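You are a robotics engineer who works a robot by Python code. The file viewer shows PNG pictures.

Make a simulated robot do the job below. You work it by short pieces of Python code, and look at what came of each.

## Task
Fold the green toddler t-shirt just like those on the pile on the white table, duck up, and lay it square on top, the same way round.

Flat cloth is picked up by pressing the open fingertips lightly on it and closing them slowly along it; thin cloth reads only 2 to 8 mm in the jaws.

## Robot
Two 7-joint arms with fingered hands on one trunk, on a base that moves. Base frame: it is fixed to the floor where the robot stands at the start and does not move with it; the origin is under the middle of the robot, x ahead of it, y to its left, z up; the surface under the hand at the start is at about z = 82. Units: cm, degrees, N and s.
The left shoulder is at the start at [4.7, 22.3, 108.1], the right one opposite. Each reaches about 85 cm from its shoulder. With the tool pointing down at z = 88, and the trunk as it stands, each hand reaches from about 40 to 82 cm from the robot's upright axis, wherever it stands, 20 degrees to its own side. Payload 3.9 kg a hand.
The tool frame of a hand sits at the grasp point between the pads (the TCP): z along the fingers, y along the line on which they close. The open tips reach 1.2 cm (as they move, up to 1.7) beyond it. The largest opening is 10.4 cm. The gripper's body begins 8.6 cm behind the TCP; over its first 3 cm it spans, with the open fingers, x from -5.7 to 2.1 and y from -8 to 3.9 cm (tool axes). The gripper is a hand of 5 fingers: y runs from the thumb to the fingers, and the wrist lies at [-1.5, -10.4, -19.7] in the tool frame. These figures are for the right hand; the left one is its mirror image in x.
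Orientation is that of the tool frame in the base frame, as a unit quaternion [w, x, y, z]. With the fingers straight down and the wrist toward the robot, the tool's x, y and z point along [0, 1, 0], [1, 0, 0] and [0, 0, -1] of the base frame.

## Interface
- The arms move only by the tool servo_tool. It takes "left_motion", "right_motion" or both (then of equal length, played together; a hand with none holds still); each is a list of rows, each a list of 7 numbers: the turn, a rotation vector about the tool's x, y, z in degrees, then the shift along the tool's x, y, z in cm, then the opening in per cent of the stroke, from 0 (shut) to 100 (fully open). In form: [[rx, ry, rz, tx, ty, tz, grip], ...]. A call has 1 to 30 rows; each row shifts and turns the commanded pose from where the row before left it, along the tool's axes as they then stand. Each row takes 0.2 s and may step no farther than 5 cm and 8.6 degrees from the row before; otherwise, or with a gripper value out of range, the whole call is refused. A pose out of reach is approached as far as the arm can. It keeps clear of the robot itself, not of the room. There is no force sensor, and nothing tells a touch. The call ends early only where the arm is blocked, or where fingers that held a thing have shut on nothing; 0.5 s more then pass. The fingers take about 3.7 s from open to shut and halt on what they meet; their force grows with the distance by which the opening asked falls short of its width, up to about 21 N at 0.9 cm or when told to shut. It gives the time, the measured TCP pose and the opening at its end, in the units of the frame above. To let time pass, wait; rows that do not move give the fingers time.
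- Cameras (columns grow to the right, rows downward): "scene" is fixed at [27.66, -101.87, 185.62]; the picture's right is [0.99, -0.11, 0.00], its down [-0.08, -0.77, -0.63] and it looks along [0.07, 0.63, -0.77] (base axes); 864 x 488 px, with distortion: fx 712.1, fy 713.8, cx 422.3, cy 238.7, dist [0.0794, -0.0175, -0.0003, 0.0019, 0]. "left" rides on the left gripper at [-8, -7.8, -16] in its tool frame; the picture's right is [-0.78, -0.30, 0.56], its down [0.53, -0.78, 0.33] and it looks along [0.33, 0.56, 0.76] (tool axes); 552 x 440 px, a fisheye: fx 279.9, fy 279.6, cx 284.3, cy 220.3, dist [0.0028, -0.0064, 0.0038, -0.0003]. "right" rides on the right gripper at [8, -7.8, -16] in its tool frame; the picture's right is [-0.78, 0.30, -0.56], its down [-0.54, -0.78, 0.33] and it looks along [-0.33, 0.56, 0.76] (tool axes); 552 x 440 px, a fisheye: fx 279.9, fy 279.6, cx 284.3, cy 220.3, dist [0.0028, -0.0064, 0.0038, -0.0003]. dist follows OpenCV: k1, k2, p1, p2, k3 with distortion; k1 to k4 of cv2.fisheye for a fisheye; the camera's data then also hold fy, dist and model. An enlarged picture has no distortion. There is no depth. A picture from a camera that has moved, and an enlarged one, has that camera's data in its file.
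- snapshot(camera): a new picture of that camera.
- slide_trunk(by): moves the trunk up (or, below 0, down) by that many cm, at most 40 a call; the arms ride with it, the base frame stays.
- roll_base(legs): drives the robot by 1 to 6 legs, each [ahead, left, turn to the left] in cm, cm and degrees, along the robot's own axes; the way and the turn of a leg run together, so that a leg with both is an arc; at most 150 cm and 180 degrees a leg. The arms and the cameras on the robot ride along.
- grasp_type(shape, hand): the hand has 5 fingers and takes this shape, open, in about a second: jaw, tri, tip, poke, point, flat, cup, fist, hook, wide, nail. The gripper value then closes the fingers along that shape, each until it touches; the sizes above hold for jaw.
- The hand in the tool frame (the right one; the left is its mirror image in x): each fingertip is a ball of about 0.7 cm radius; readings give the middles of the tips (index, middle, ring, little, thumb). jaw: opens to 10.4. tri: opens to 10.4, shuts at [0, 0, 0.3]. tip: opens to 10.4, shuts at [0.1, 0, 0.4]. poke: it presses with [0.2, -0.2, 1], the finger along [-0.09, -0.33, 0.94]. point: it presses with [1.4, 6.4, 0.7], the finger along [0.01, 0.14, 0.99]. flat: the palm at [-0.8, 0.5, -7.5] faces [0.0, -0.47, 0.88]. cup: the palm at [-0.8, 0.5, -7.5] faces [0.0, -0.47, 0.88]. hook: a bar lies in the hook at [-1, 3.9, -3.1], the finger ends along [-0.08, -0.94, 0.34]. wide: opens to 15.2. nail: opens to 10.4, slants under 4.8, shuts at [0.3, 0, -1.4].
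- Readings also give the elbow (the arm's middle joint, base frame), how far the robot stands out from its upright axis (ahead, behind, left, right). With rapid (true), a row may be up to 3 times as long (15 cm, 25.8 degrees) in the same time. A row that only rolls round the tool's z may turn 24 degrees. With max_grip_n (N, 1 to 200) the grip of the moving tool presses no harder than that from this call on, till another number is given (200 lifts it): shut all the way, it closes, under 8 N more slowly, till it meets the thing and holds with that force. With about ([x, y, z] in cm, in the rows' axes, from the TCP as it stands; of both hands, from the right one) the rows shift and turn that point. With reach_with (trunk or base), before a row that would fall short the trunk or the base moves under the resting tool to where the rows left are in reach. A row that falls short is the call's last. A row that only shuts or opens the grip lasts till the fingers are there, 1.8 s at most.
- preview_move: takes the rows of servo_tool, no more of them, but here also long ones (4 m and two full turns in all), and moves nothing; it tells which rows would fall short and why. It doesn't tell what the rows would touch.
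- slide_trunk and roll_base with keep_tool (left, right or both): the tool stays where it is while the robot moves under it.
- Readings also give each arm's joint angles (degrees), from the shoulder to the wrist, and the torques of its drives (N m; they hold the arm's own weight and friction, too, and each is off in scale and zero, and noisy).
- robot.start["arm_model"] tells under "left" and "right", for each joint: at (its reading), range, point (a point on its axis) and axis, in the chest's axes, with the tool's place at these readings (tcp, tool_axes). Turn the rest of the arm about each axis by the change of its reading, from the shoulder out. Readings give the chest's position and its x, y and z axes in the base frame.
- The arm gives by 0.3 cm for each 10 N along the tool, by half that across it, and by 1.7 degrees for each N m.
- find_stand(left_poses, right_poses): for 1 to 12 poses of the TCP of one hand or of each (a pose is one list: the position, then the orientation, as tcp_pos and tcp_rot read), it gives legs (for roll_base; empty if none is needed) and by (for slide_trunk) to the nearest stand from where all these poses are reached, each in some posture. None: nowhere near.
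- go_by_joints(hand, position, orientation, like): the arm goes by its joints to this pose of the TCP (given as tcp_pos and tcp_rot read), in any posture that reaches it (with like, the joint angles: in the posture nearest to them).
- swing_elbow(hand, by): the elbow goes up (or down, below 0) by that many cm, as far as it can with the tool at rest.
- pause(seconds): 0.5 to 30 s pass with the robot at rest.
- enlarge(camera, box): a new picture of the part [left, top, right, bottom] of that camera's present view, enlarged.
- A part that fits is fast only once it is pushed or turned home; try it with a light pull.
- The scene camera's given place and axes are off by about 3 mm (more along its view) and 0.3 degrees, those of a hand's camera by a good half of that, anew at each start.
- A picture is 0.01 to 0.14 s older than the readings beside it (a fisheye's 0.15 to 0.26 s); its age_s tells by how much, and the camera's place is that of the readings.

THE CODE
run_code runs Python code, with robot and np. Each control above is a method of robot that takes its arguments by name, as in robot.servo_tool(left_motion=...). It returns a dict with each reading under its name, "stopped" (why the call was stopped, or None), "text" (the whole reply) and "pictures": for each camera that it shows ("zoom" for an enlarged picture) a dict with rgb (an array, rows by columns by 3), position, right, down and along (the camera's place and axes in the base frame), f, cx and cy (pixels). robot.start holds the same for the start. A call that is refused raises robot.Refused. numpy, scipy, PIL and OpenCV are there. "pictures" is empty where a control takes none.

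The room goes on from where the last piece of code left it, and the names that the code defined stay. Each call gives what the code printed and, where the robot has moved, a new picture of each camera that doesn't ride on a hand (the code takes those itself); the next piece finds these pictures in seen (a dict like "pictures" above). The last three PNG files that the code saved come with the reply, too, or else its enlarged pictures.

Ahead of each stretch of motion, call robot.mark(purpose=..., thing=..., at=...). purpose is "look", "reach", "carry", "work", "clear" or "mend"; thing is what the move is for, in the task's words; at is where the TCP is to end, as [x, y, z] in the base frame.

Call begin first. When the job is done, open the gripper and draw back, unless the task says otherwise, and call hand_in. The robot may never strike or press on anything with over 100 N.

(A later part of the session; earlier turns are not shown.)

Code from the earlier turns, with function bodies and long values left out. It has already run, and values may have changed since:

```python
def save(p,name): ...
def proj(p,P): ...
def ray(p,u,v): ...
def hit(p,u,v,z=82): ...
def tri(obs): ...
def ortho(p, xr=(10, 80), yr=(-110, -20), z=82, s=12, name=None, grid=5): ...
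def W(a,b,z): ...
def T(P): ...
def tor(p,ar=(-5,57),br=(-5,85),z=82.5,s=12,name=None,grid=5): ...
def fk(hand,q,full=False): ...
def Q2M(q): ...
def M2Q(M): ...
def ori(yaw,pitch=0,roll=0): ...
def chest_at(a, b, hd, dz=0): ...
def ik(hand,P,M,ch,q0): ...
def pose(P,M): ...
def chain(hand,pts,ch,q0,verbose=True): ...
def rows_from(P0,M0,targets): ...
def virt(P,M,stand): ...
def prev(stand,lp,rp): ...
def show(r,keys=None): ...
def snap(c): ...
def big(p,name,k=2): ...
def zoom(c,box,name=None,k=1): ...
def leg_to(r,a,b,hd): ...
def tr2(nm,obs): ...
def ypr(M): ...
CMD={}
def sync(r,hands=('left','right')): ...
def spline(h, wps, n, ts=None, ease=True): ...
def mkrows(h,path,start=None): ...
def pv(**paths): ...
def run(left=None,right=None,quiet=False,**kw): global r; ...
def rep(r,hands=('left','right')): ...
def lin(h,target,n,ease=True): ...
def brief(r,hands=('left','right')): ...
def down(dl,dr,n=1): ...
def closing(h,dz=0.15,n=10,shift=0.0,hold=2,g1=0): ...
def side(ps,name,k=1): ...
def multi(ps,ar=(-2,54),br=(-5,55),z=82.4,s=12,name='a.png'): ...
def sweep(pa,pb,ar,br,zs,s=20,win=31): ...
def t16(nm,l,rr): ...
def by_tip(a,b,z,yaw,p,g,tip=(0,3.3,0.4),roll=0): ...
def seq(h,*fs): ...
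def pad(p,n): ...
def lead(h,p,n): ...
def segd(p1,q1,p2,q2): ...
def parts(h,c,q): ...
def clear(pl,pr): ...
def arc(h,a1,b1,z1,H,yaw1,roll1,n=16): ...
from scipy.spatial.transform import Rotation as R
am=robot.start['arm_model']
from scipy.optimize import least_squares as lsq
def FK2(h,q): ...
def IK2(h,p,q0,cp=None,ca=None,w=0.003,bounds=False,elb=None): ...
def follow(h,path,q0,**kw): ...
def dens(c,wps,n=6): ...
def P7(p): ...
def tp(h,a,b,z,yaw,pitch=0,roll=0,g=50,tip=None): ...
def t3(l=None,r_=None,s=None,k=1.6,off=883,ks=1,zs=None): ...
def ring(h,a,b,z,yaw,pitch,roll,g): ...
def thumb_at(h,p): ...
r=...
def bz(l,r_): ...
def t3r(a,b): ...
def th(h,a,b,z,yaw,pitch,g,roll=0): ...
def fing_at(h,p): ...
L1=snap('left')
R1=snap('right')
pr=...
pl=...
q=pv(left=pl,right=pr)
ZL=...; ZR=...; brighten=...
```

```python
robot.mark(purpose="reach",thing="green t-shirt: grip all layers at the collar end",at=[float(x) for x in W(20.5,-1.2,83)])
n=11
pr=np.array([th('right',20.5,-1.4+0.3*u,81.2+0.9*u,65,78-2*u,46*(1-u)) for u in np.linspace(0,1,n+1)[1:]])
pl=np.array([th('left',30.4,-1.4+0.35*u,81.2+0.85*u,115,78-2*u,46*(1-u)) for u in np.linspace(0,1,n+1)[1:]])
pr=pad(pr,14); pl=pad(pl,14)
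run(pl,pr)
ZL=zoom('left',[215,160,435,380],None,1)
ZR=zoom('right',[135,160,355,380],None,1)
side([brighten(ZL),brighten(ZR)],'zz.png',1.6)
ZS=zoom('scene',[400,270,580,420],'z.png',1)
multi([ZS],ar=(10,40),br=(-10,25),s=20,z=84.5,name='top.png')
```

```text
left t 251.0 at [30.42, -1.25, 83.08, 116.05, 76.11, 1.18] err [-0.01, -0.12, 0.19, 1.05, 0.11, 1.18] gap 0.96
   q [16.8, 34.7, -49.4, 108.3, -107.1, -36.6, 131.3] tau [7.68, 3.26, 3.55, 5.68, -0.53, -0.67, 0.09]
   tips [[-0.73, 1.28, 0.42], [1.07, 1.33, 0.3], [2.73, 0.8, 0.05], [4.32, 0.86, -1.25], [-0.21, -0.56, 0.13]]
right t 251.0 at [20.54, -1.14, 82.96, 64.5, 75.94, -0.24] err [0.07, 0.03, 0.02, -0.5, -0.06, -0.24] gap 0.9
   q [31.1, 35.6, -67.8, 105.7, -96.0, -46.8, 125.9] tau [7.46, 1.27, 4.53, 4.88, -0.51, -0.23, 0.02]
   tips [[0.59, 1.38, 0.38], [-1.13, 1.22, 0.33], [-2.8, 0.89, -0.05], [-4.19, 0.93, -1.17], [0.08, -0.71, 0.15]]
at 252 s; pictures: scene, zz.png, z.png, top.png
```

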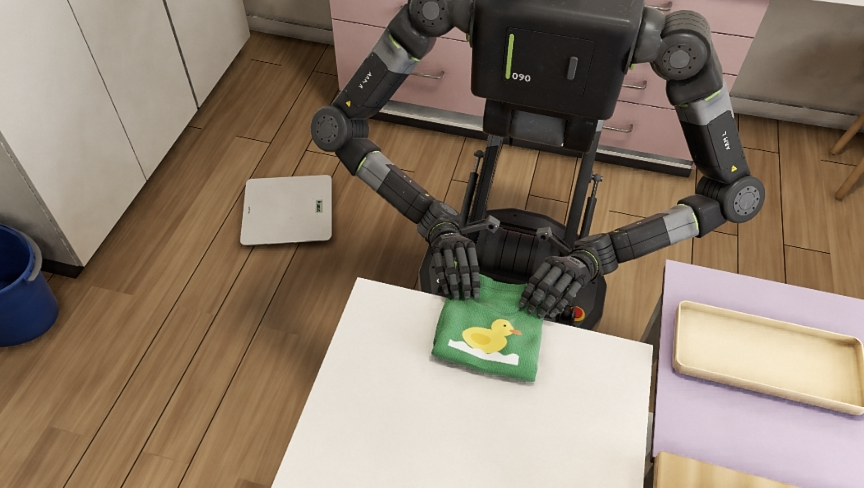

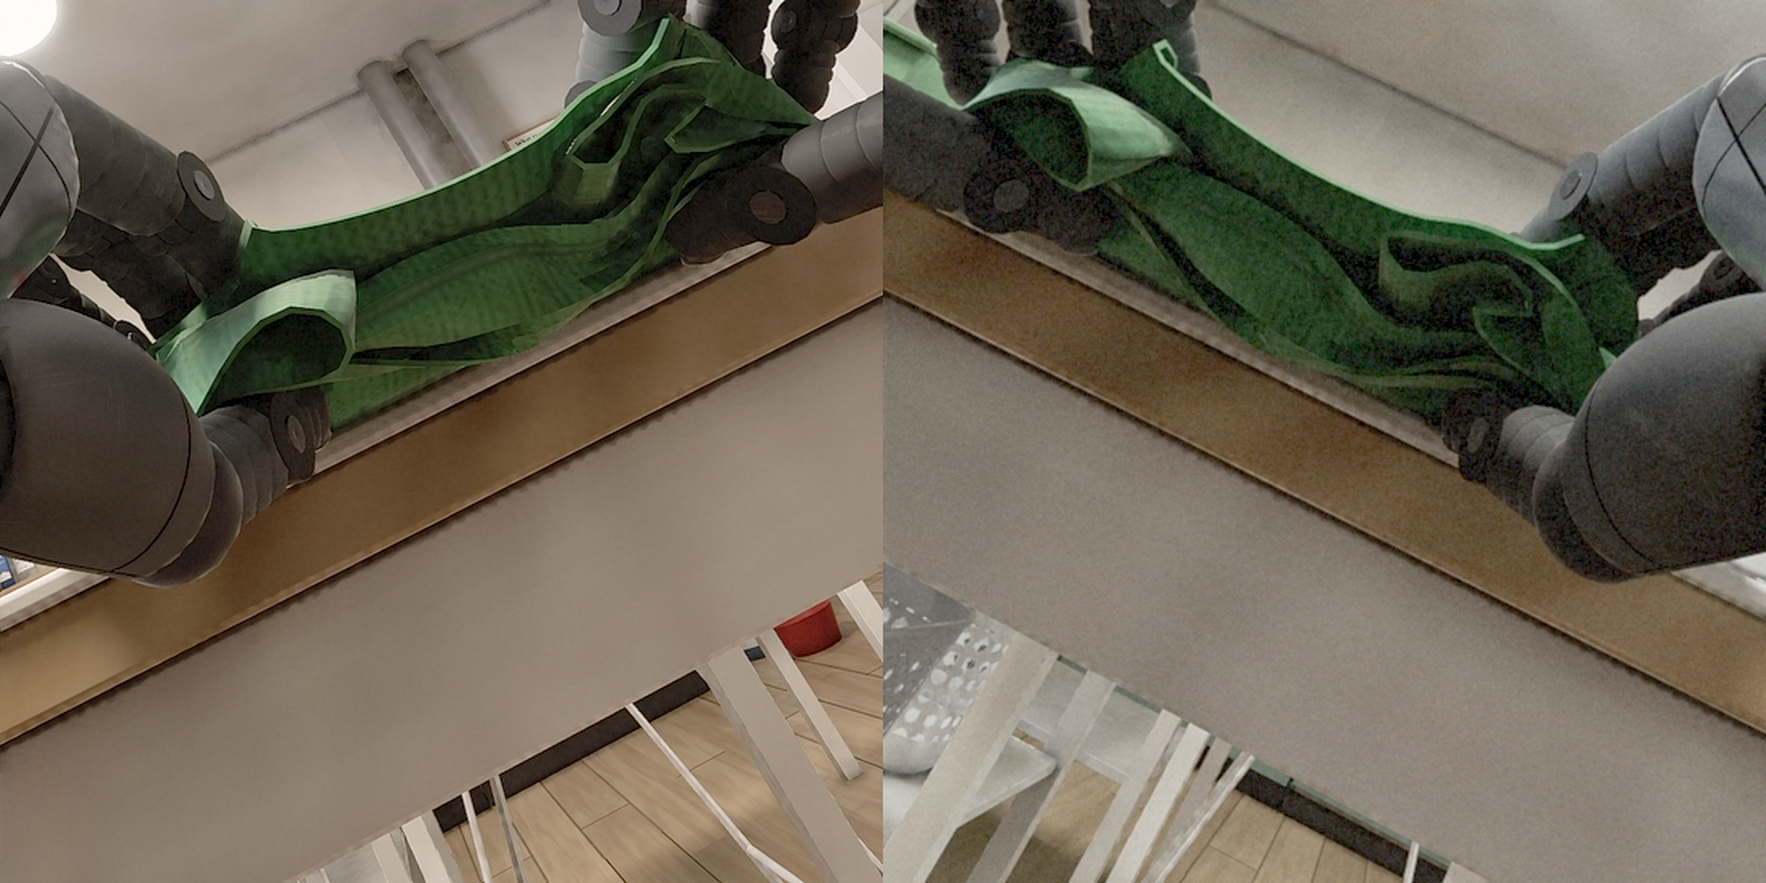

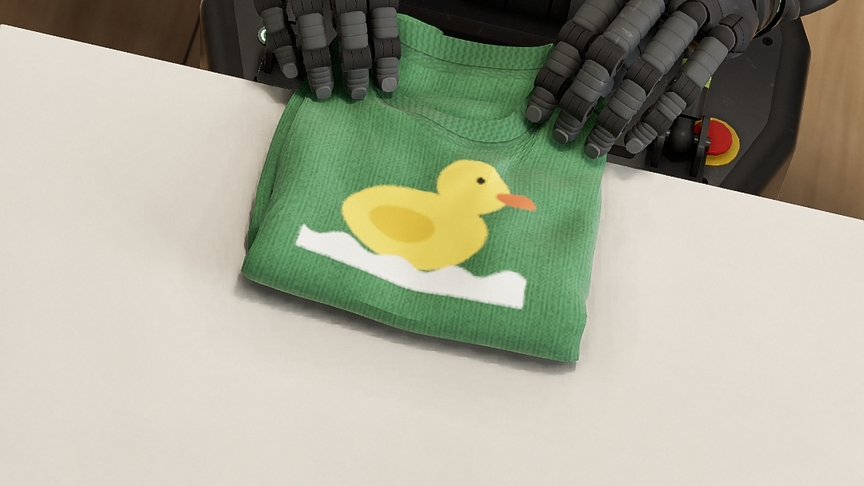

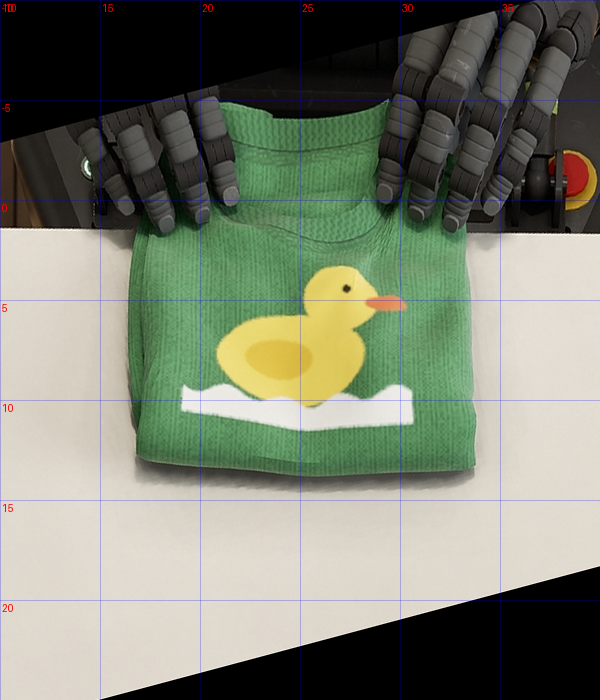

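```python
bx,by,bh=r['robot x, y, heading']
CP=np.array(r['chest position']); CA=np.array(r['chest axes']).T
Rz=lambda d:R.from_euler('z',d,degrees=True).as_matrix()
CPl=Rz(-bh)@(CP-np.array([bx,by,0])); CAl=Rz(-bh)@CA
def chest_for(a,b,hd,dz=0):
    h=-21.1-hd; return W(a,b,0)+Rz(h)@CPl+np.array([0,0,dz]), Rz(h)@CAl
print(chest_for(24.5,-51.1,91.1)[0],CP, -21.1-bh)
SEP=9.95
def pair(a,b,z,psi,pitch,ti=25,g=0):
    # psi: packet axis (90 = +b)
    xl=np.array([np.sin(np.radians(psi)),-np.cos(np.radians(psi))])*SEP/2
    return [a+xl[0],b+xl[1],z,psi+ti,pitch,0,g],[a-xl[0],b-xl[1],z,psi-ti,pitch,0,g]
qr=np.array(r['right_joint angles']); ql=np.array(r['left_joint angles'])
def to_stand(p,s0,s1):
    d=s1[2]-s0[2]; c,s=np.cos(np.radians(d)),np.sin(np.radians(d)); v=np.array(p[:2])-np.array(s0[:2])
    o=list(p); o[0]=s1[0]+c*v[0]-s*v[1]; o[1]=s1[1]+s*v[0]+c*v[1]; o[3]=p[3]+d; return o
S_0=(24.5,-51.1,91.1)
lift=[pair(25.45,2,91,90,62),pair(25.45,10,99,90,52),pair(25.45,12,106,90,50)]
for st in [(-29,13,60),(-29,18,55),(-29,22,50),(-29,16,65),(-29,20,60)]:
    cp,ca=chest_for(*st)
    print('stand',st)
    for i,h in enumerate(('left','right')):
        o=follow(h,dens(CMD[h],[p[i] for p in lift],3),ql if i==0 else qr,bounds=True)
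        q0=o[-1][0]; 
        wp=[pair(13.6,65.5,104,94,50)[i],pair(14.2,58,98,94,50)[i],pair(14.8,51.6,89.7,94,48)[i],pair(15.2,44,90.5,94,48)[i]]
        o2=follow(h,dens(np.array(to_stand(lift[-1][i],S_0,st)),wp,3),q0,cp=cp,ca=ca,bounds=True)
        if st==(-29,13,60): print('  lift',h,np.round(q0),np.round(T(o[-1][3])))
        for k in (2,8,11): print('   ',h,k,np.round(o2[k][0]),round(o2[k][1],1),np.round(T(o2[k][3])))
```

```text
[ 65.1  12.3 108.6] [ 65.1  12.3 108.6] 91.1
stand (-29, 13, 60)
  lift left [ 81.  41. -65. 110.  16. -46.  62.] [ 67. -21. 102.]
    left 2 [ 110.   40. -114.   62.   22.   40.   80.] 0.0 [ 23.  18. 113.]
    left 8 [  96.   62. -112.   84.   23.   40.   59.] 0.0 [ 26.   6. 107.]
    left 11 [ 100.   75. -115.   95.   17.   42.   61.] 0.0 [ 25.  -1. 108.]
  lift right [ 88.  38. -74. 108.  13. -45.  69.] [-17. -20. 104.]
    right 2 [ 89.   1. -79.  87.  -7. -94.  80.] 0.0 [-29.  56. 104.]
    right 8 [  74.  -11.  -93.   87.  -18. -108.   91.] 0.0 [-24.  49.  96.]
    right 11 [  64.  -20.  -89.   86.  -31. -113.   81.] 0.0 [-22.  43.  92.]
stand (-29, 18, 55)
    left 2 [ 70.  31. -33.  69. 114. -54. -55.] 0.0 [20. 22. 97.]
    left 8 [ 38.  46. -20.  87. 124. -55. -69.] 0.0 [19.  7. 89.]
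    left 11 [ 24.  55.  -9.  96. 132. -56. -71.] 0.0 [18. -0. 90.]
    right 2 [  88.    3.  -79.   96.   -8. -105.   80.] 0.0 [-26.  61. 103.]
    right 8 [  63.  -12.  -86.   91.  -33. -113.   80.] 0.0 [-22.  51.  90.]
    right 11 [  52.  -21.  -83.   90.  -48. -113.   71.] 0.7 [-21.  44.  87.]
stand (-29, 22, 50)
    left 2 [ 70.  29. -34.  72. 115. -56. -54.] 0.0 [20. 22. 96.]
    left 8 [ 39.  45. -22.  88. 125. -57. -69.] 0.0 [18.  8. 89.]
    left 11 [ 26.  54. -11.  96. 132. -59. -71.] 0.0 [17.  1. 90.]
    right 2 [  80.    3.  -73.  102.  -19. -113.   71.] 0.0 [-22.  64.  99.]
    right 8 [  52.  -14.  -78.   93.  -49. -113.   70.] 0.0 [-21.  51.  86.]
    right 11 [  44.  -21.  -81.   92.  -59. -113.   66.] 1.5 [-21.  45.  84.]
stand (-29, 16, 65)
    left 2 [ 114.   55. -115.   76.   20.   36.   79.] 0.0 [ 25.  18. 113.]
    left 8 [ 100.   75. -117.   93.   22.   40.   58.] 0.0 [ 26.   7. 108.]
    left 11 [ 102.   89. -117.  101.   12.   43.   63.] 0.0 [ 24.  -1. 107.]
    right 2 [ 89.  -7. -80.  85.  -7. -95.  80.] 0.0 [-28.  56. 104.]
    right 8 [  74.  -19.  -96.   84.  -17. -108.   92.] 0.0 [-24.  49.  96.]
    right 11 [  58.  -21.  -90.   91.  -37. -109.   78.] 2.5 [-25.  45.  89.]
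stand (-29, 20, 60)
    left 2 [ 64.  42. -30.  79. 117. -52. -51.] 0.0 [22. 21. 96.]
    left 8 [ 25.  54. -10.  94. 130. -52. -71.] 0.0 [20.  6. 90.]
    left 11 [  4.  59.   9. 101. 137. -56. -74.] 0.0 [18. -0. 92.]
    right 2 [  89.   -4.  -81.   93.   -8. -105.   80.] 0.0 [-26.  61. 104.]
    right 8 [  64.  -19.  -90.   87.  -30. -113.   83.] 0.0 [-22.  51.  92.]
    right 11 [  54.  -21.  -90.   93.  -43. -113.   75.] 2.9 [-23.  47.  88.]
at 252 s; pictures: none, as the robot has not moved
```

```python
import time
def margin(h,p,cp,ca,q0):
    P=ca.T@(W(*p[:3])-cp); M=ca.T@ori(*p[3:6]); rg=np.array(am[h]['range']); mid=rg.mean(1); hw=(rg[:,1]-rg[:,0])/2
    def f(q):
        x,Mx,pts=FK2(h,q); m=hw-np.abs(q-mid)
        return np.concatenate([x-P,R.from_matrix(M.T@Mx).as_rotvec()*30,0.004*np.maximum(0,25-m)**1.3,0.0005*(q-q0)])
    s=lsq(f,q0,max_nfev=25); x,Mx,pts=FK2(h,s.x); m=hw-np.abs(s.x-mid)
    return s.x,m.min(),int(m.argmin())+1,np.linalg.norm(x-P),T(ca@pts[3]+cp)
t0=time.time()
for st in [(-30,13,60),(-30,8,60),(-30,6,65),(-30,10,55),(-30,14,50),(-34,12,55),(-34,17,50),(-34,8,62),(-30,3,70)]:
    cp,ca=chest_for(*st); out=[]
    A=pair(13.6,65.3,103,94,50); B=pair(14.8,51.6,89.7,94,48); C=pair(15.2,45,90.5,94,45)
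    o=margin('left',A[0],cp,ca,np.array([110,40,-114,62,22,40,80.])); out.append(('L',round(o[1]),o[2],round(o[0][3]),round(o[3],1)))
    for p in (A,B,C):
        o=margin('right',p[1],cp,ca,np.array([80,-5,-90,87,-15,-100,85.])); out.append(('R',round(o[1]),o[2],round(o[3],1)))
    print(st,out)
print(time.time()-t0)
```

```text
(-30, 13, 60) [('L', 33, 3, 60, np.float64(0.0)), ('R', 22, 6, np.float64(0.0)), ('R', 9, 2, np.float64(0.0)), ('R', 0, 2, np.float64(0.0))]
(-30, 8, 60) [('L', 33, 3, 41, np.float64(0.0)), ('R', 26, 2, np.float64(0.0)), ('R', 14, 2, np.float64(0.0)), ('R', 6, 2, np.float64(0.0))]
(-30, 6, 65) [('L', 33, 3, 43, np.float64(0.0)), ('R', 20, 2, np.float64(0.0)), ('R', 11, 2, np.float64(0.0)), ('R', 4, 2, np.float64(0.0))]
(-30, 10, 55) [('L', 34, 3, 39, np.float64(0.0)), ('R', 24, 6, np.float64(0.0)), ('R', 15, 2, np.float64(0.0)), ('R', 7, 2, np.float64(0.0))]
(-30, 14, 50) [('L', 35, 3, 46, np.float64(0.0)), ('R', 18, 6, np.float64(0.0)), ('R', 13, 2, np.float64(0.0)), ('R', 5, 2, np.float64(0.0))]
(-34, 12, 55) [('L', 28, 4, 30, np.float64(0.0)), ('R', 23, 2, np.float64(0.0)), ('R', 9, 2, np.float64(0.0)), ('R', 1, 2, np.float64(0.0))]
(-34, 17, 50) [('L', 34, 3, 42, np.float64(0.0)), ('R', 19, 6, np.float64(0.0)), ('R', 7, 2, np.float64(0.0)), ('R', -2, 2, np.float64(0.0))]
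(-34, 8, 62) [('L', 24, 4, 26, np.float64(0.0)), ('R', 16, 2, np.float64(0.0)), ('R', 6, 2, np.float64(0.0)), ('R', -1, 2, np.float64(0.0))]
(-30, 3, 70) [('L', 32, 3, 40, np.float64(0.0)), ('R', 12, 2, np.float64(0.0)), ('R', 6, 2, np.float64(0.0)), ('R', 2, 2, np.float64(0.0))]
2.1691055297851562
at 252 s; pictures: none, as the robot has not moved
```

```python
ST=(-29.3,8.5,58)
tl,tr_=pair(13.8,63.5,106,94,50)
tl=to_stand(tl,ST,S_0); tr_=to_stand(tr_,ST,S_0); print(np.round(tl,1),np.round(tr_,1))
ctr=(np.array(tl[:3])+np.array(tr_[:3]))/2; psi1=(tl[3]+tr_[3])/2
def pairpath(c0,wps,n,ease=True):
    # c0,wps: [a,b,z,psi,pitch,grip]
    from scipy.interpolate import PchipInterpolator
    P=np.array([c0]+wps,float); d=np.linalg.norm(np.diff(P[:,:3],axis=0),axis=1)+0.15*np.abs(np.diff(P[:,3]))+1e-3
    s=np.r_[0,np.cumsum(d)]/d.sum(); u=np.arange(1,n+1)/n
    if ease: u=0.35*u+0.65*(1-np.cos(np.pi*u))/2
    Q=PchipInterpolator(s,P)(u)
    prs=[pair(*q[:5],g=q[5]) for q in Q]
    return np.array([p[0] for p in prs]),np.array([p[1] for p in prs]),Q
C0=[25.45,-1.15,82.9,90,76,0]
pl,pr,Q=pairpath(C0,[[25.45,-0.3,86.5,90,69,0],[25.45,3,92,90,60,0],[25.6,9,98.5,92,53,0],[27,14.5,103.5,108,50,0],[ctr[0],ctr[1],106,psi1,50,0]],30)
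print(np.round(pl[0]-CMD['left'],2),np.round(pr[0]-CMD['right'],2))
q=pv(left=pl,right=pr); clear(pl,pr)
for h,p,q0 in (('left',pl,ql),('right',pr,qr)):
    o=follow(h,p,q0,bounds=True); print(h,[np.round(o[k][0]).astype(int).tolist() for k in (9,14,19,22,25,29)],np.round(T(o[-1][3])))
```

```text
[ 34.5  21.5 106.  152.1  50.    0.    0. ] [ 26.6  15.5 106.  102.1  50.    0.    0. ]
[-0.   0.   0.5  0.  -1.1  0.   0. ] [ 0.   0.1  0.5  0.  -1.1  0.   0. ]
every row is in reach

min clearance (np.float64(5.8), 18, 'cam', 'cam') end (np.float64(5.8), 29, 'cam', 'cam')
left [[41, 42, -55, 123, -31, -40, 77], [63, 43, -60, 116, -2, -40, 67], [89, 46, -79, 97, 29, -14, 55], [109, 42, -106, 82, 35, 10, 63], [113, 36, -117, 67, 31, 29, 74], [111, 29, -120, 49, 28, 47, 81]] [ 61. -17. 114.]
right [[52, 40, -67, 121, -34, -44, 85], [70, 38, -69, 115, -8, -48, 75], [79, 27, -69, 108, -2, -67, 71], [81, 18, -69, 101, -5, -77, 71], [84, 11, -70, 94, -8, -85, 72], [86, 3, -71, 85, -10, -90, 73]] [  2. -14. 102.]
at 252 s; pictures: scene
```

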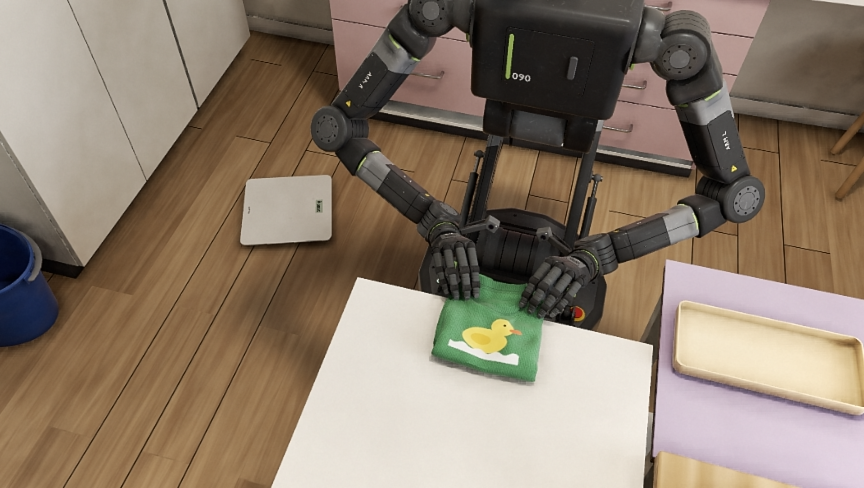

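```python
robot.mark(purpose="carry",thing="folded green t-shirt, onto the pile",at=[float(x) for x in W(9.8,51.3,89.7)])
run(pl,pr)
print(r['left_elbow'],r['right_elbow'],r['stands out'])
L1=snap('left');R1=snap('right')
side([L1,R1],'hands.png',1.5)
ZS=zoom('scene',[380,230,620,440],'z.png',1)
```

```text
left t 259.3 at [34.65, 21.43, 106.18, 151.73, 50.03, -0.21] err [0.11, -0.08, 0.18, -0.37, 0.03, -0.21] gap 0.61
   q [114.8, 29.3, -126.0, 51.1, 35.1, 46.6, 78.4] tau [19.33, -0.79, 5.64, -3.42, 0.86, 0.26, -0.02]
   tips [[-0.68, 1.17, 0.42], [1.09, 1.14, 0.46], [2.73, 0.61, 0.14], [4.3, 0.66, -1.08], [-0.34, -0.7, 0.1]]
right t 259.3 at [26.74, 15.59, 105.97, 101.69, 49.81, -0.54] err [0.13, 0.08, -0.03, -0.41, -0.19, -0.54] gap 0.75
   q [84.9, 2.2, -69.1, 85.5, -11.8, -90.5, 71.0] tau [14.06, -0.63, 6.28, 2.23, -1.47, 0.2, 0.04]
   tips [[0.59, 1.38, 0.38], [-1.13, 1.22, 0.33], [-2.82, 0.69, 0.07], [-4.22, 0.79, -1.2], [0.09, -0.7, 0.09]]
[87.1, -31.7, 115.7] [31.4, -13.0, 101.7] [77.0, 41.0, 45.0, 28.0]
at 259 s; pictures: scene, hands.png, z.png
```

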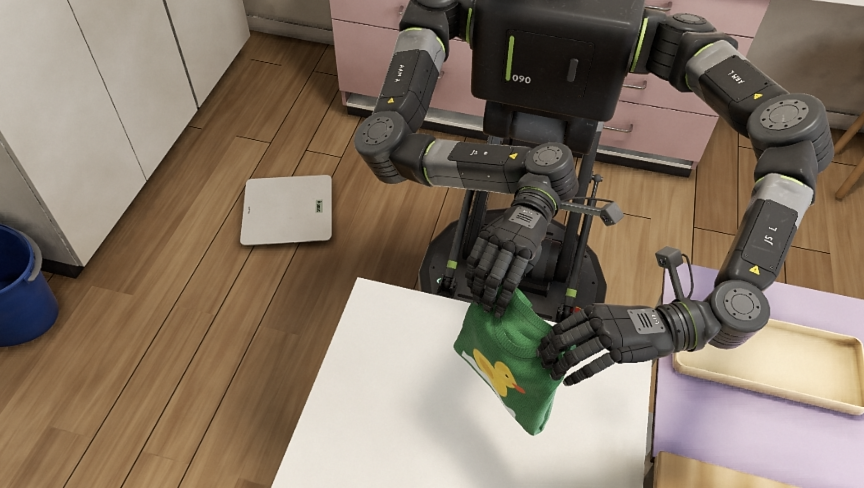

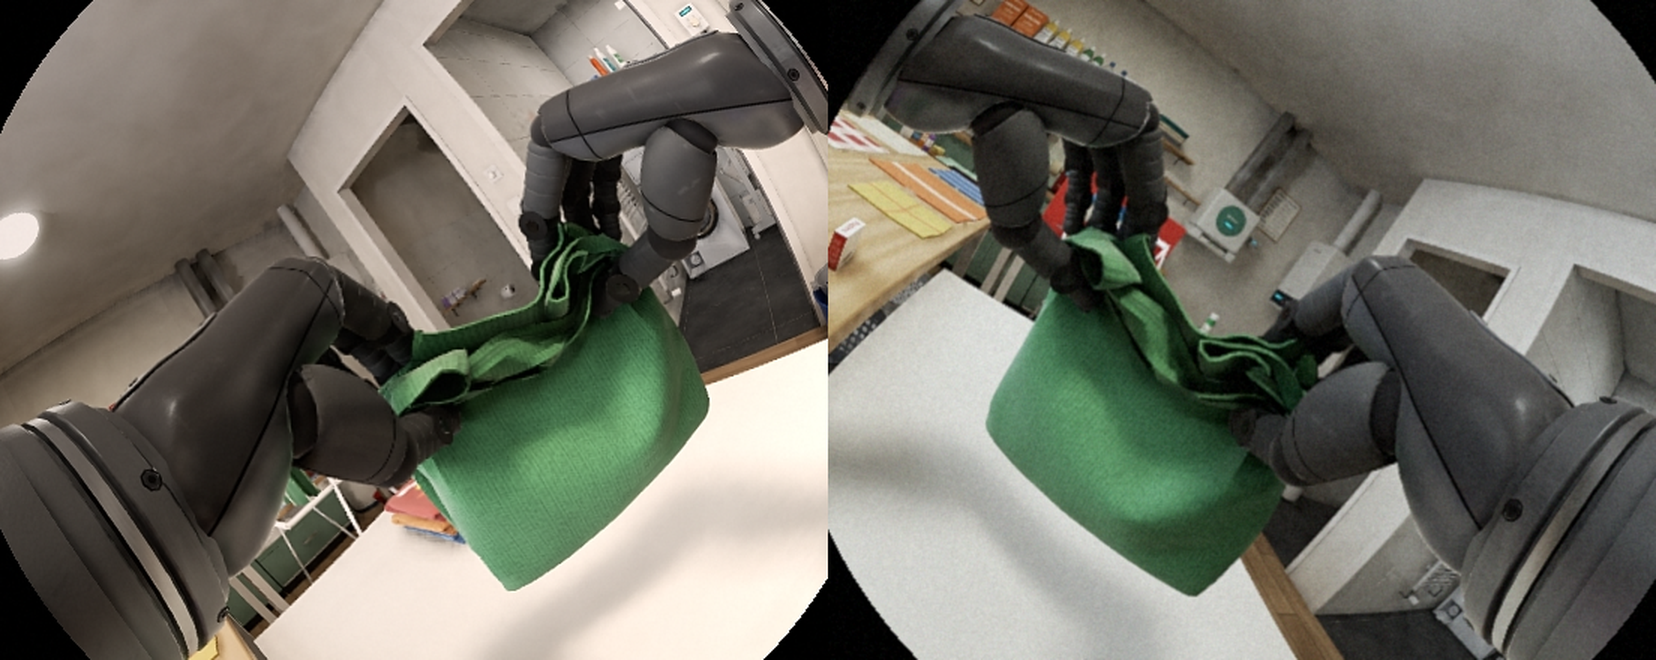

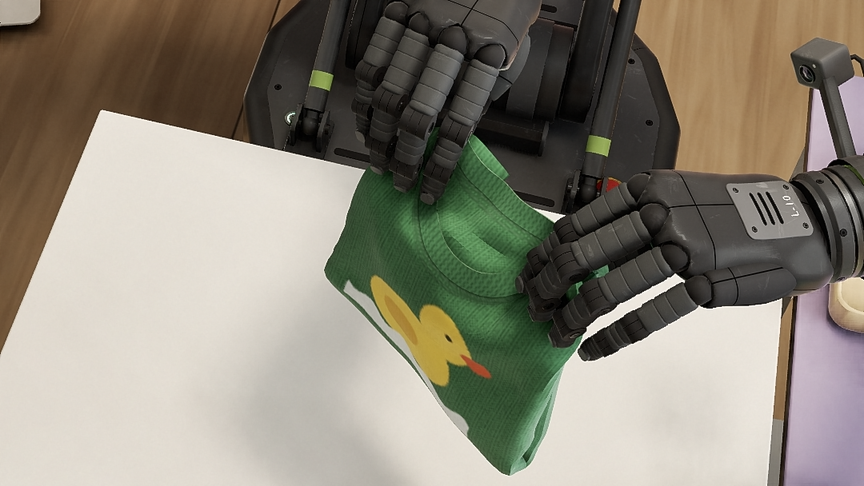

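```python
Pl,e=tri([(L1,512/1.5,590/1.5),(R1,(987-828)/1.5,425/1.5),(ZS,510,474)]); print(np.round(T(Pl),1),np.round(e,2))
Pr,e=tri([(L1,709/1.5,400/1.5),(R1,(1197-828)/1.5,595/1.5),(ZS,326,275)]); print(np.round(T(Pr),1),np.round(e,2))
def rel(P,c,psi):
    v=T(P)-np.array(c); f=np.array([np.cos(np.radians(psi)),np.sin(np.radians(psi))]); x=np.array([f[1],-f[0]])
    return np.round([v[:2]@x,v[:2]@f,v[2]],1)
c=(T(np.array(r['left_tcp_pos']))+T(np.array(r['right_tcp_pos'])))/2
print(rel(Pl,c,psi1),rel(Pr,c,psi1))
WP=(-26.5,-20,74)
leg1=leg_to(r,*WP)
xy=W(WP[0],WP[1],0); leg2=leg_to({'robot x, y, heading':[xy[0],xy[1],-21.1-WP[2]]},*ST)
print(leg1,leg2)
# trace the path
def trace(s,leg,n=10):
    a,b,hd=s; out=[]
    for i in range(n):
        hm=hd-leg[2]/n/2; f=np.array([np.cos(np.radians(hm)),np.sin(np.radians(hm))]); l=np.array([f[1],-f[0]])
        a,b=np.array([a,b])+f*leg[0]/n+l*leg[1]/n; hd-=leg[2]/n; out.append((a,b,hd))
    return out
t1=trace(S_0,leg1); t2=trace(t1[-1],leg2)
for s in t1+t2:
    print(np.round(s,1),'leg',round(np.hypot(s[0]-3.7,s[1]-1.9),1),'corner',round(np.hypot(max(0,-s[0]),max(0,-s[1])),1),'packet',np.round(to_stand(list(ctr)+[0,0,0,0],S_0,s)[:2]))
```

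```text
[35.1 26.  92.5] [0.3 0.3 0.5]
[20.7 15.3 93.1] [0.6 0.  0.6]
[  8.    3.3 -13.6] [ -9.9   3.4 -13. ]
[24.312605085767963, -54.81269195588954, 17.100000000000023] [24.978264553434297, -14.196003065164014, 16.0]
[ 19.  -48.7  89.4] leg 52.9 corner 48.7 packet [27. 21.]
[ 13.6 -46.1  87.7] leg 49.0 corner 46.1 packet [24. 23.]
[  8.3 -43.4  86. ] leg 45.5 corner 43.4 packet [21. 25.]
[  3.  -40.5  84.3] leg 42.4 corner 40.5 packet [17. 28.]
[ -2.2 -37.5  82.5] leg 39.8 corner 37.5 packet [14. 30.]
[ -7.2 -34.3  80.8] leg 37.8 corner 35.0 packet [11. 33.]
[-12.2 -30.9  79.1] leg 36.5 corner 33.2 packet [ 8. 36.]
[-17.1 -27.4  77.4] leg 35.9 corner 32.3 packet [ 5. 39.]
[-21.9 -23.8  75.7] leg 36.2 corner 32.3 packet [ 2. 42.]
[-26.5 -20.   74. ] leg 37.3 corner 33.2 packet [-0. 45.]
[-27.1 -17.2  72.4] leg 36.3 corner 32.1 packet [ 1. 47.]
[-27.7 -14.4  70.8] leg 35.4 corner 31.2 packet [ 2. 49.]
[-28.2 -11.5  69.2] leg 34.6 corner 30.5 packet [ 3. 51.]
[-28.6  -8.7  67.6] leg 34.0 corner 29.9 packet [ 5. 53.]
[-28.9  -5.8  66. ] leg 33.5 corner 29.5 packet [ 6. 55.]
[-29.1  -3.   64.4] leg 33.2 corner 29.3 packet [ 8. 56.]
[-29.3  -0.1  62.8] leg 33.1 corner 29.3 packet [ 9. 58.]
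[-29.4   2.8  61.2] leg 33.1 corner 29.4 packet [11. 60.]
[-29.4   5.6  59.6] leg 33.3 corner 29.4 packet [12. 62.]
[-29.3   8.5  58. ] leg 33.7 corner 29.3 packet [14. 64.]
at 259 s; pictures: none, as the robot has not moved
```

```python
r=robot.roll_base(legs=[[float(x) for x in leg1],[float(x) for x in leg2]])
print(r['stopped'], r['t'], np.round(T(np.array(r['robot x, y, heading'][:2]+[0])),1), -21.1-r['robot x, y, heading'][2], r['left_finger_gap'], r['right_finger_gap'])
sync(r); CMD['left'][6]=0; CMD['right'][6]=0; print(CMD)
L1=snap('left');R1=snap('right');S1=snap('scene')
side([L1,R1],'hands.png',1.5)
multi([R1,L1],ar=(-5,35),br=(35,80),s=18,z=87.2,name='top.png')
```

```text
None 265.0 [-29.1   8.8   0. ] 57.6 0.61 0.75
{'left': array([ 19.4,  63.5, 106.2, 118.3,  50. ,  -0. ,   0. ]), 'right': array([  9.6,  63. , 106. ,  68.3,  49.9,  -0.5,   0. ])}
at 265 s; pictures: scene, hands.png, top.png
```

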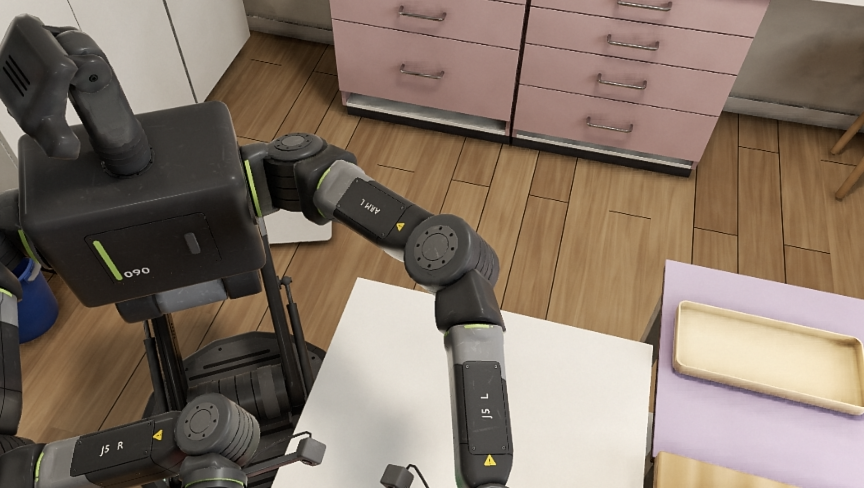

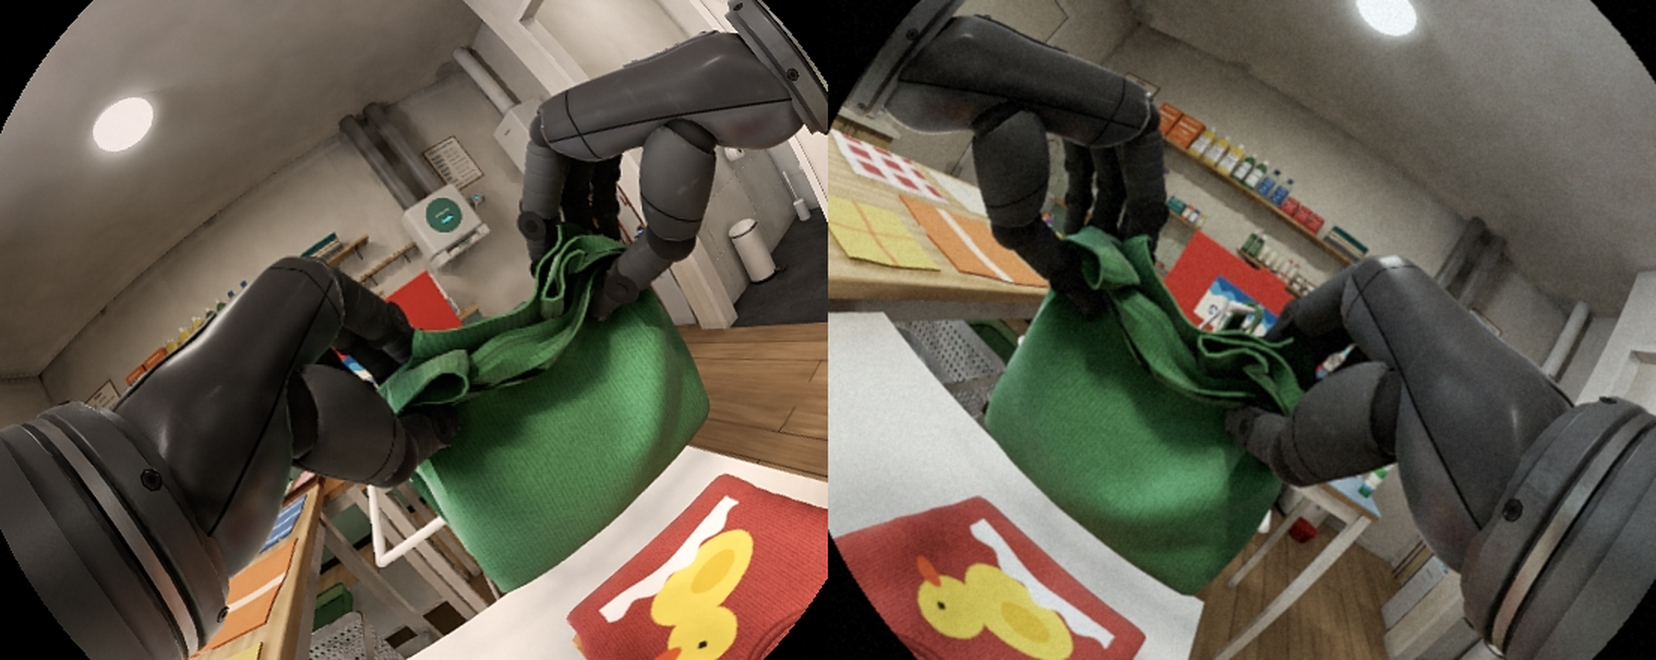

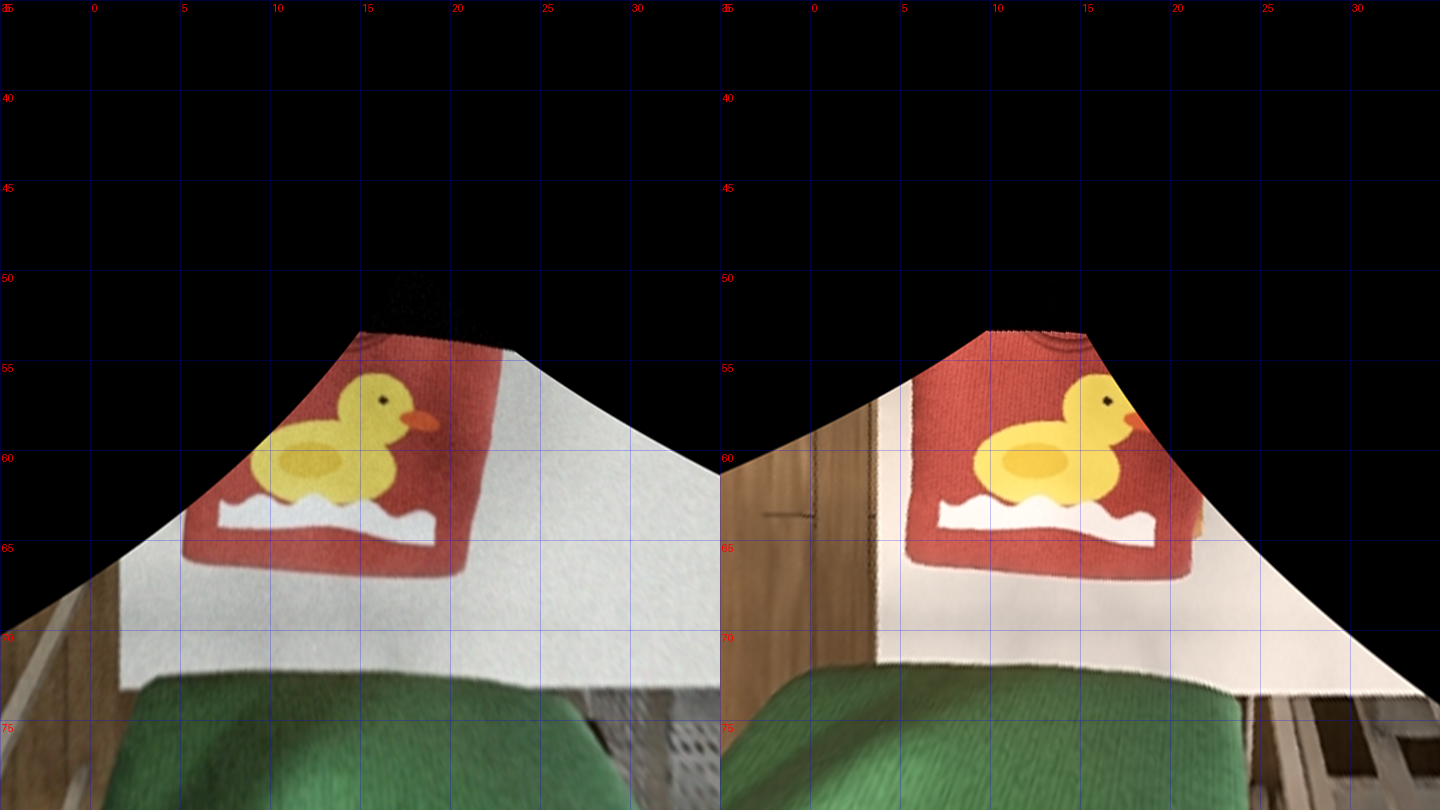

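```python
cl,cr=CMD['left'],CMD['right']; c=(cl[:3]+cr[:3])/2
C0=[c[0],c[1],c[2],93.3,50,0]
print(np.round(np.array(pair(*C0[:5]))-np.array([cl,cr]),2))
pl,pr,Q=pairpath(C0,[[14.1,63.6,102.2,93,50,0],[14.1,62.6,100.6,93,50,0],[14.15,60.3,99.2,93,50,0],[14.25,57.0,96.6,93,50,0]],16)
pl2,pr2,Q2=pairpath(list(Q[-1]),[[14.35,54.3,93.4,93,50,0],[14.42,52.4,90.9,93,50,0],[14.45,51.9,89.9,93,50,0],[14.8,45,90.8,93,48,30],[15,43,97,93,40,30]],10)
q=pv(left=np.vstack([pl,pl2]),right=np.vstack([pr,pr2])); clear(pl,pr)
```

```text
[[ 0.1  0.  -0.1 -0.  -0.   0.   0. ]
 [-0.1 -0.   0.1  0.   0.1  0.6  0. ]]
every row is in reach

min clearance (np.float64(5.8), 0, 'cam', 'cam') end (np.float64(5.8), 15, 'cam', 'cam')
at 265 s; pictures: scene
```

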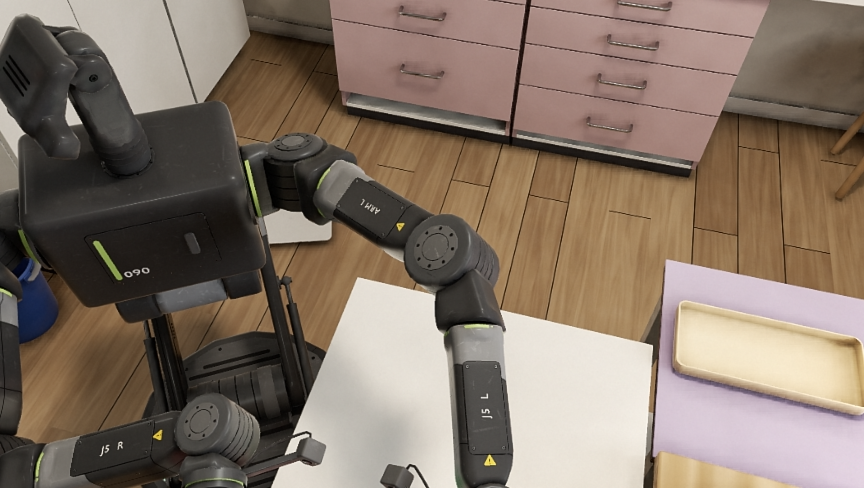

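```python
run(pl,pr)
print(np.round(T(np.array(r['left_elbow'])),1),np.round(T(np.array(r['right_elbow'])),1))
L1=snap('left');R1=snap('right')
side([L1,R1],'hands.png',1.5)
multi([R1,L1],ar=(-5,35),br=(40,80),s=18,z=87.2,name='top.png')
```

```text
left t 268.9 at [19.2, 57.3, 96.62, 117.62, 50.02, -0.36] err [-0.02, 0.04, 0.02, -0.38, 0.02, -0.36] gap 0.61
   q [108.1, 42.2, -123.0, 69.7, 37.6, 41.4, 61.4] tau [17.36, -0.91, 6.69, -2.4, 0.6, 0.61, 0.06]
   tips [[-0.68, 1.17, 0.42], [1.09, 1.14, 0.46], [2.73, 0.61, 0.14], [4.3, 0.66, -1.08], [-0.23, -0.71, 0.17]]
right t 268.9 at [9.33, 56.81, 96.56, 68.39, 49.9, 0.27] err [0.05, 0.07, -0.04, 0.39, -0.1, 0.27] gap 0.75
   q [74.3, 0.3, -76.9, 91.3, -21.8, -96.8, 78.0] tau [12.8, -1.81, 6.36, 2.53, -1.35, 0.23, 0.03]
   tips [[0.59, 1.38, 0.38], [-1.13, 1.22, 0.33], [-2.75, 0.74, 0.05], [-4.22, 0.79, -1.2], [0.11, -0.7, 0.27]]
[ 23.5  10.9 111.8] [-27.5  49.4  95.7]
at 269 s; pictures: scene, hands.png, top.png
```

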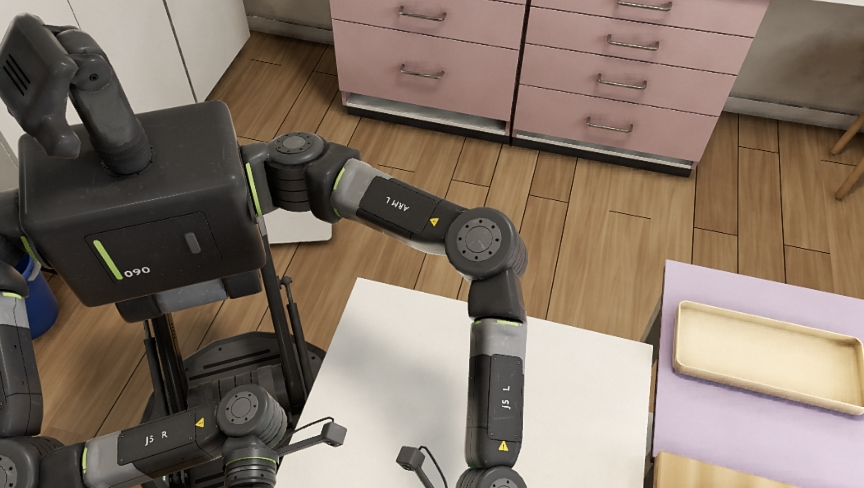

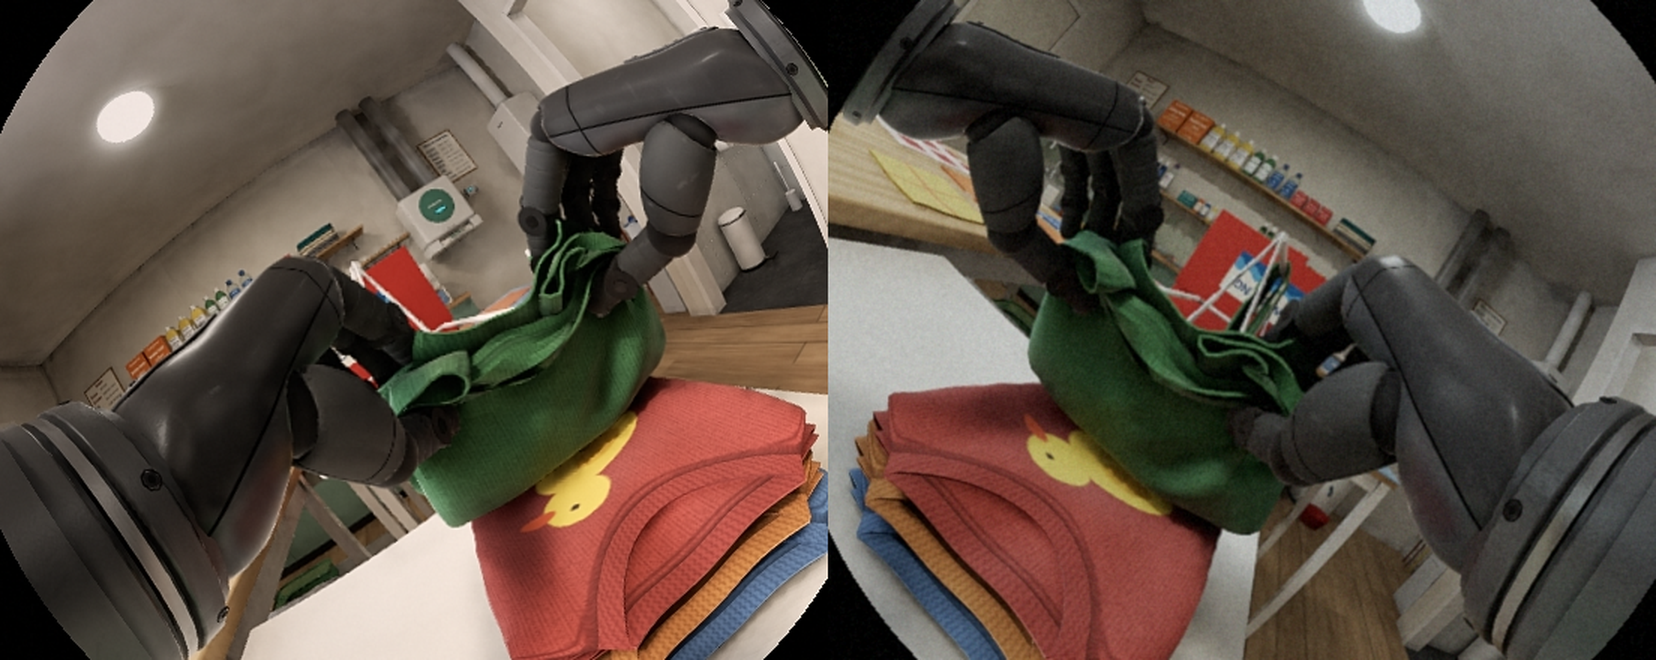

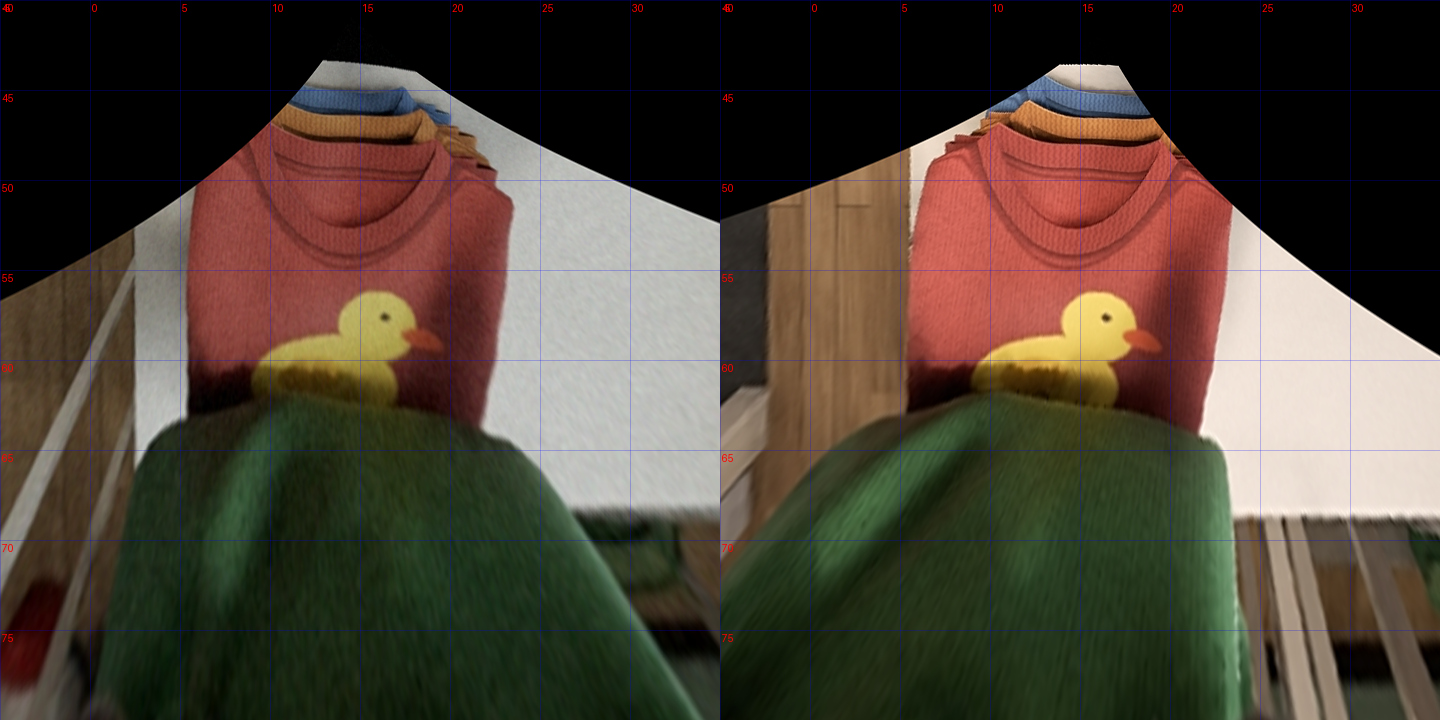

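```python
pl,pr,Q=pairpath(list(Q[-1]),[[14.5,54.3,93.4,93.5,50,0],[14.72,52.4,90.8,94,50,0],[14.8,51.8,89.6,94,50,0]],11)
q=pv(left=pl,right=pr)
if 'every row' in q['text']:
    run(pl,pr)
    L1=snap('left');R1=snap('right')
    side([L1,R1],'hands.png',1.5)
    ZL=zoom('left',[230,130,490,390],None,1)
    ZR=zoom('right',[80,130,340,390],None,1)
    side([brighten(ZL,0.8),brighten(ZR,0.8)],'zz.png',1.6)
```

```text
every row is in reach

left t 271.7 at [19.77, 52.17, 89.68, 119.06, 50.04, 0.31] err [0.0, 0.02, 0.08, 0.06, 0.04, 0.31] gap 0.61
   q [100.4, 48.9, -121.5, 74.1, 36.8, 44.7, 52.8] tau [13.95, 0.0, 5.23, -1.69, 0.27, 0.4, 0.03]
   tips [[-0.62, 1.3, 0.44], [1.09, 1.14, 0.46], [2.83, 0.58, 0.09], [4.3, 0.66, -1.08], [-0.23, -0.71, 0.17]]
right t 271.7 at [9.86, 51.45, 89.66, 68.81, 50.05, 0.09] err [0.03, -0.0, 0.06, -0.19, 0.05, 0.09] gap 0.75
   q [70.3, -4.5, -87.1, 88.3, -25.2, -102.3, 86.9] tau [10.99, -2.41, 5.55, 3.13, -0.51, 0.12, -0.03]
   tips [[0.59, 1.38, 0.38], [-1.13, 1.22, 0.33], [-2.88, 0.74, 0.1], [-4.22, 0.79, -1.2], [0.18, -0.75, 0.14]]
at 272 s; pictures: scene, hands.png, zz.png
```

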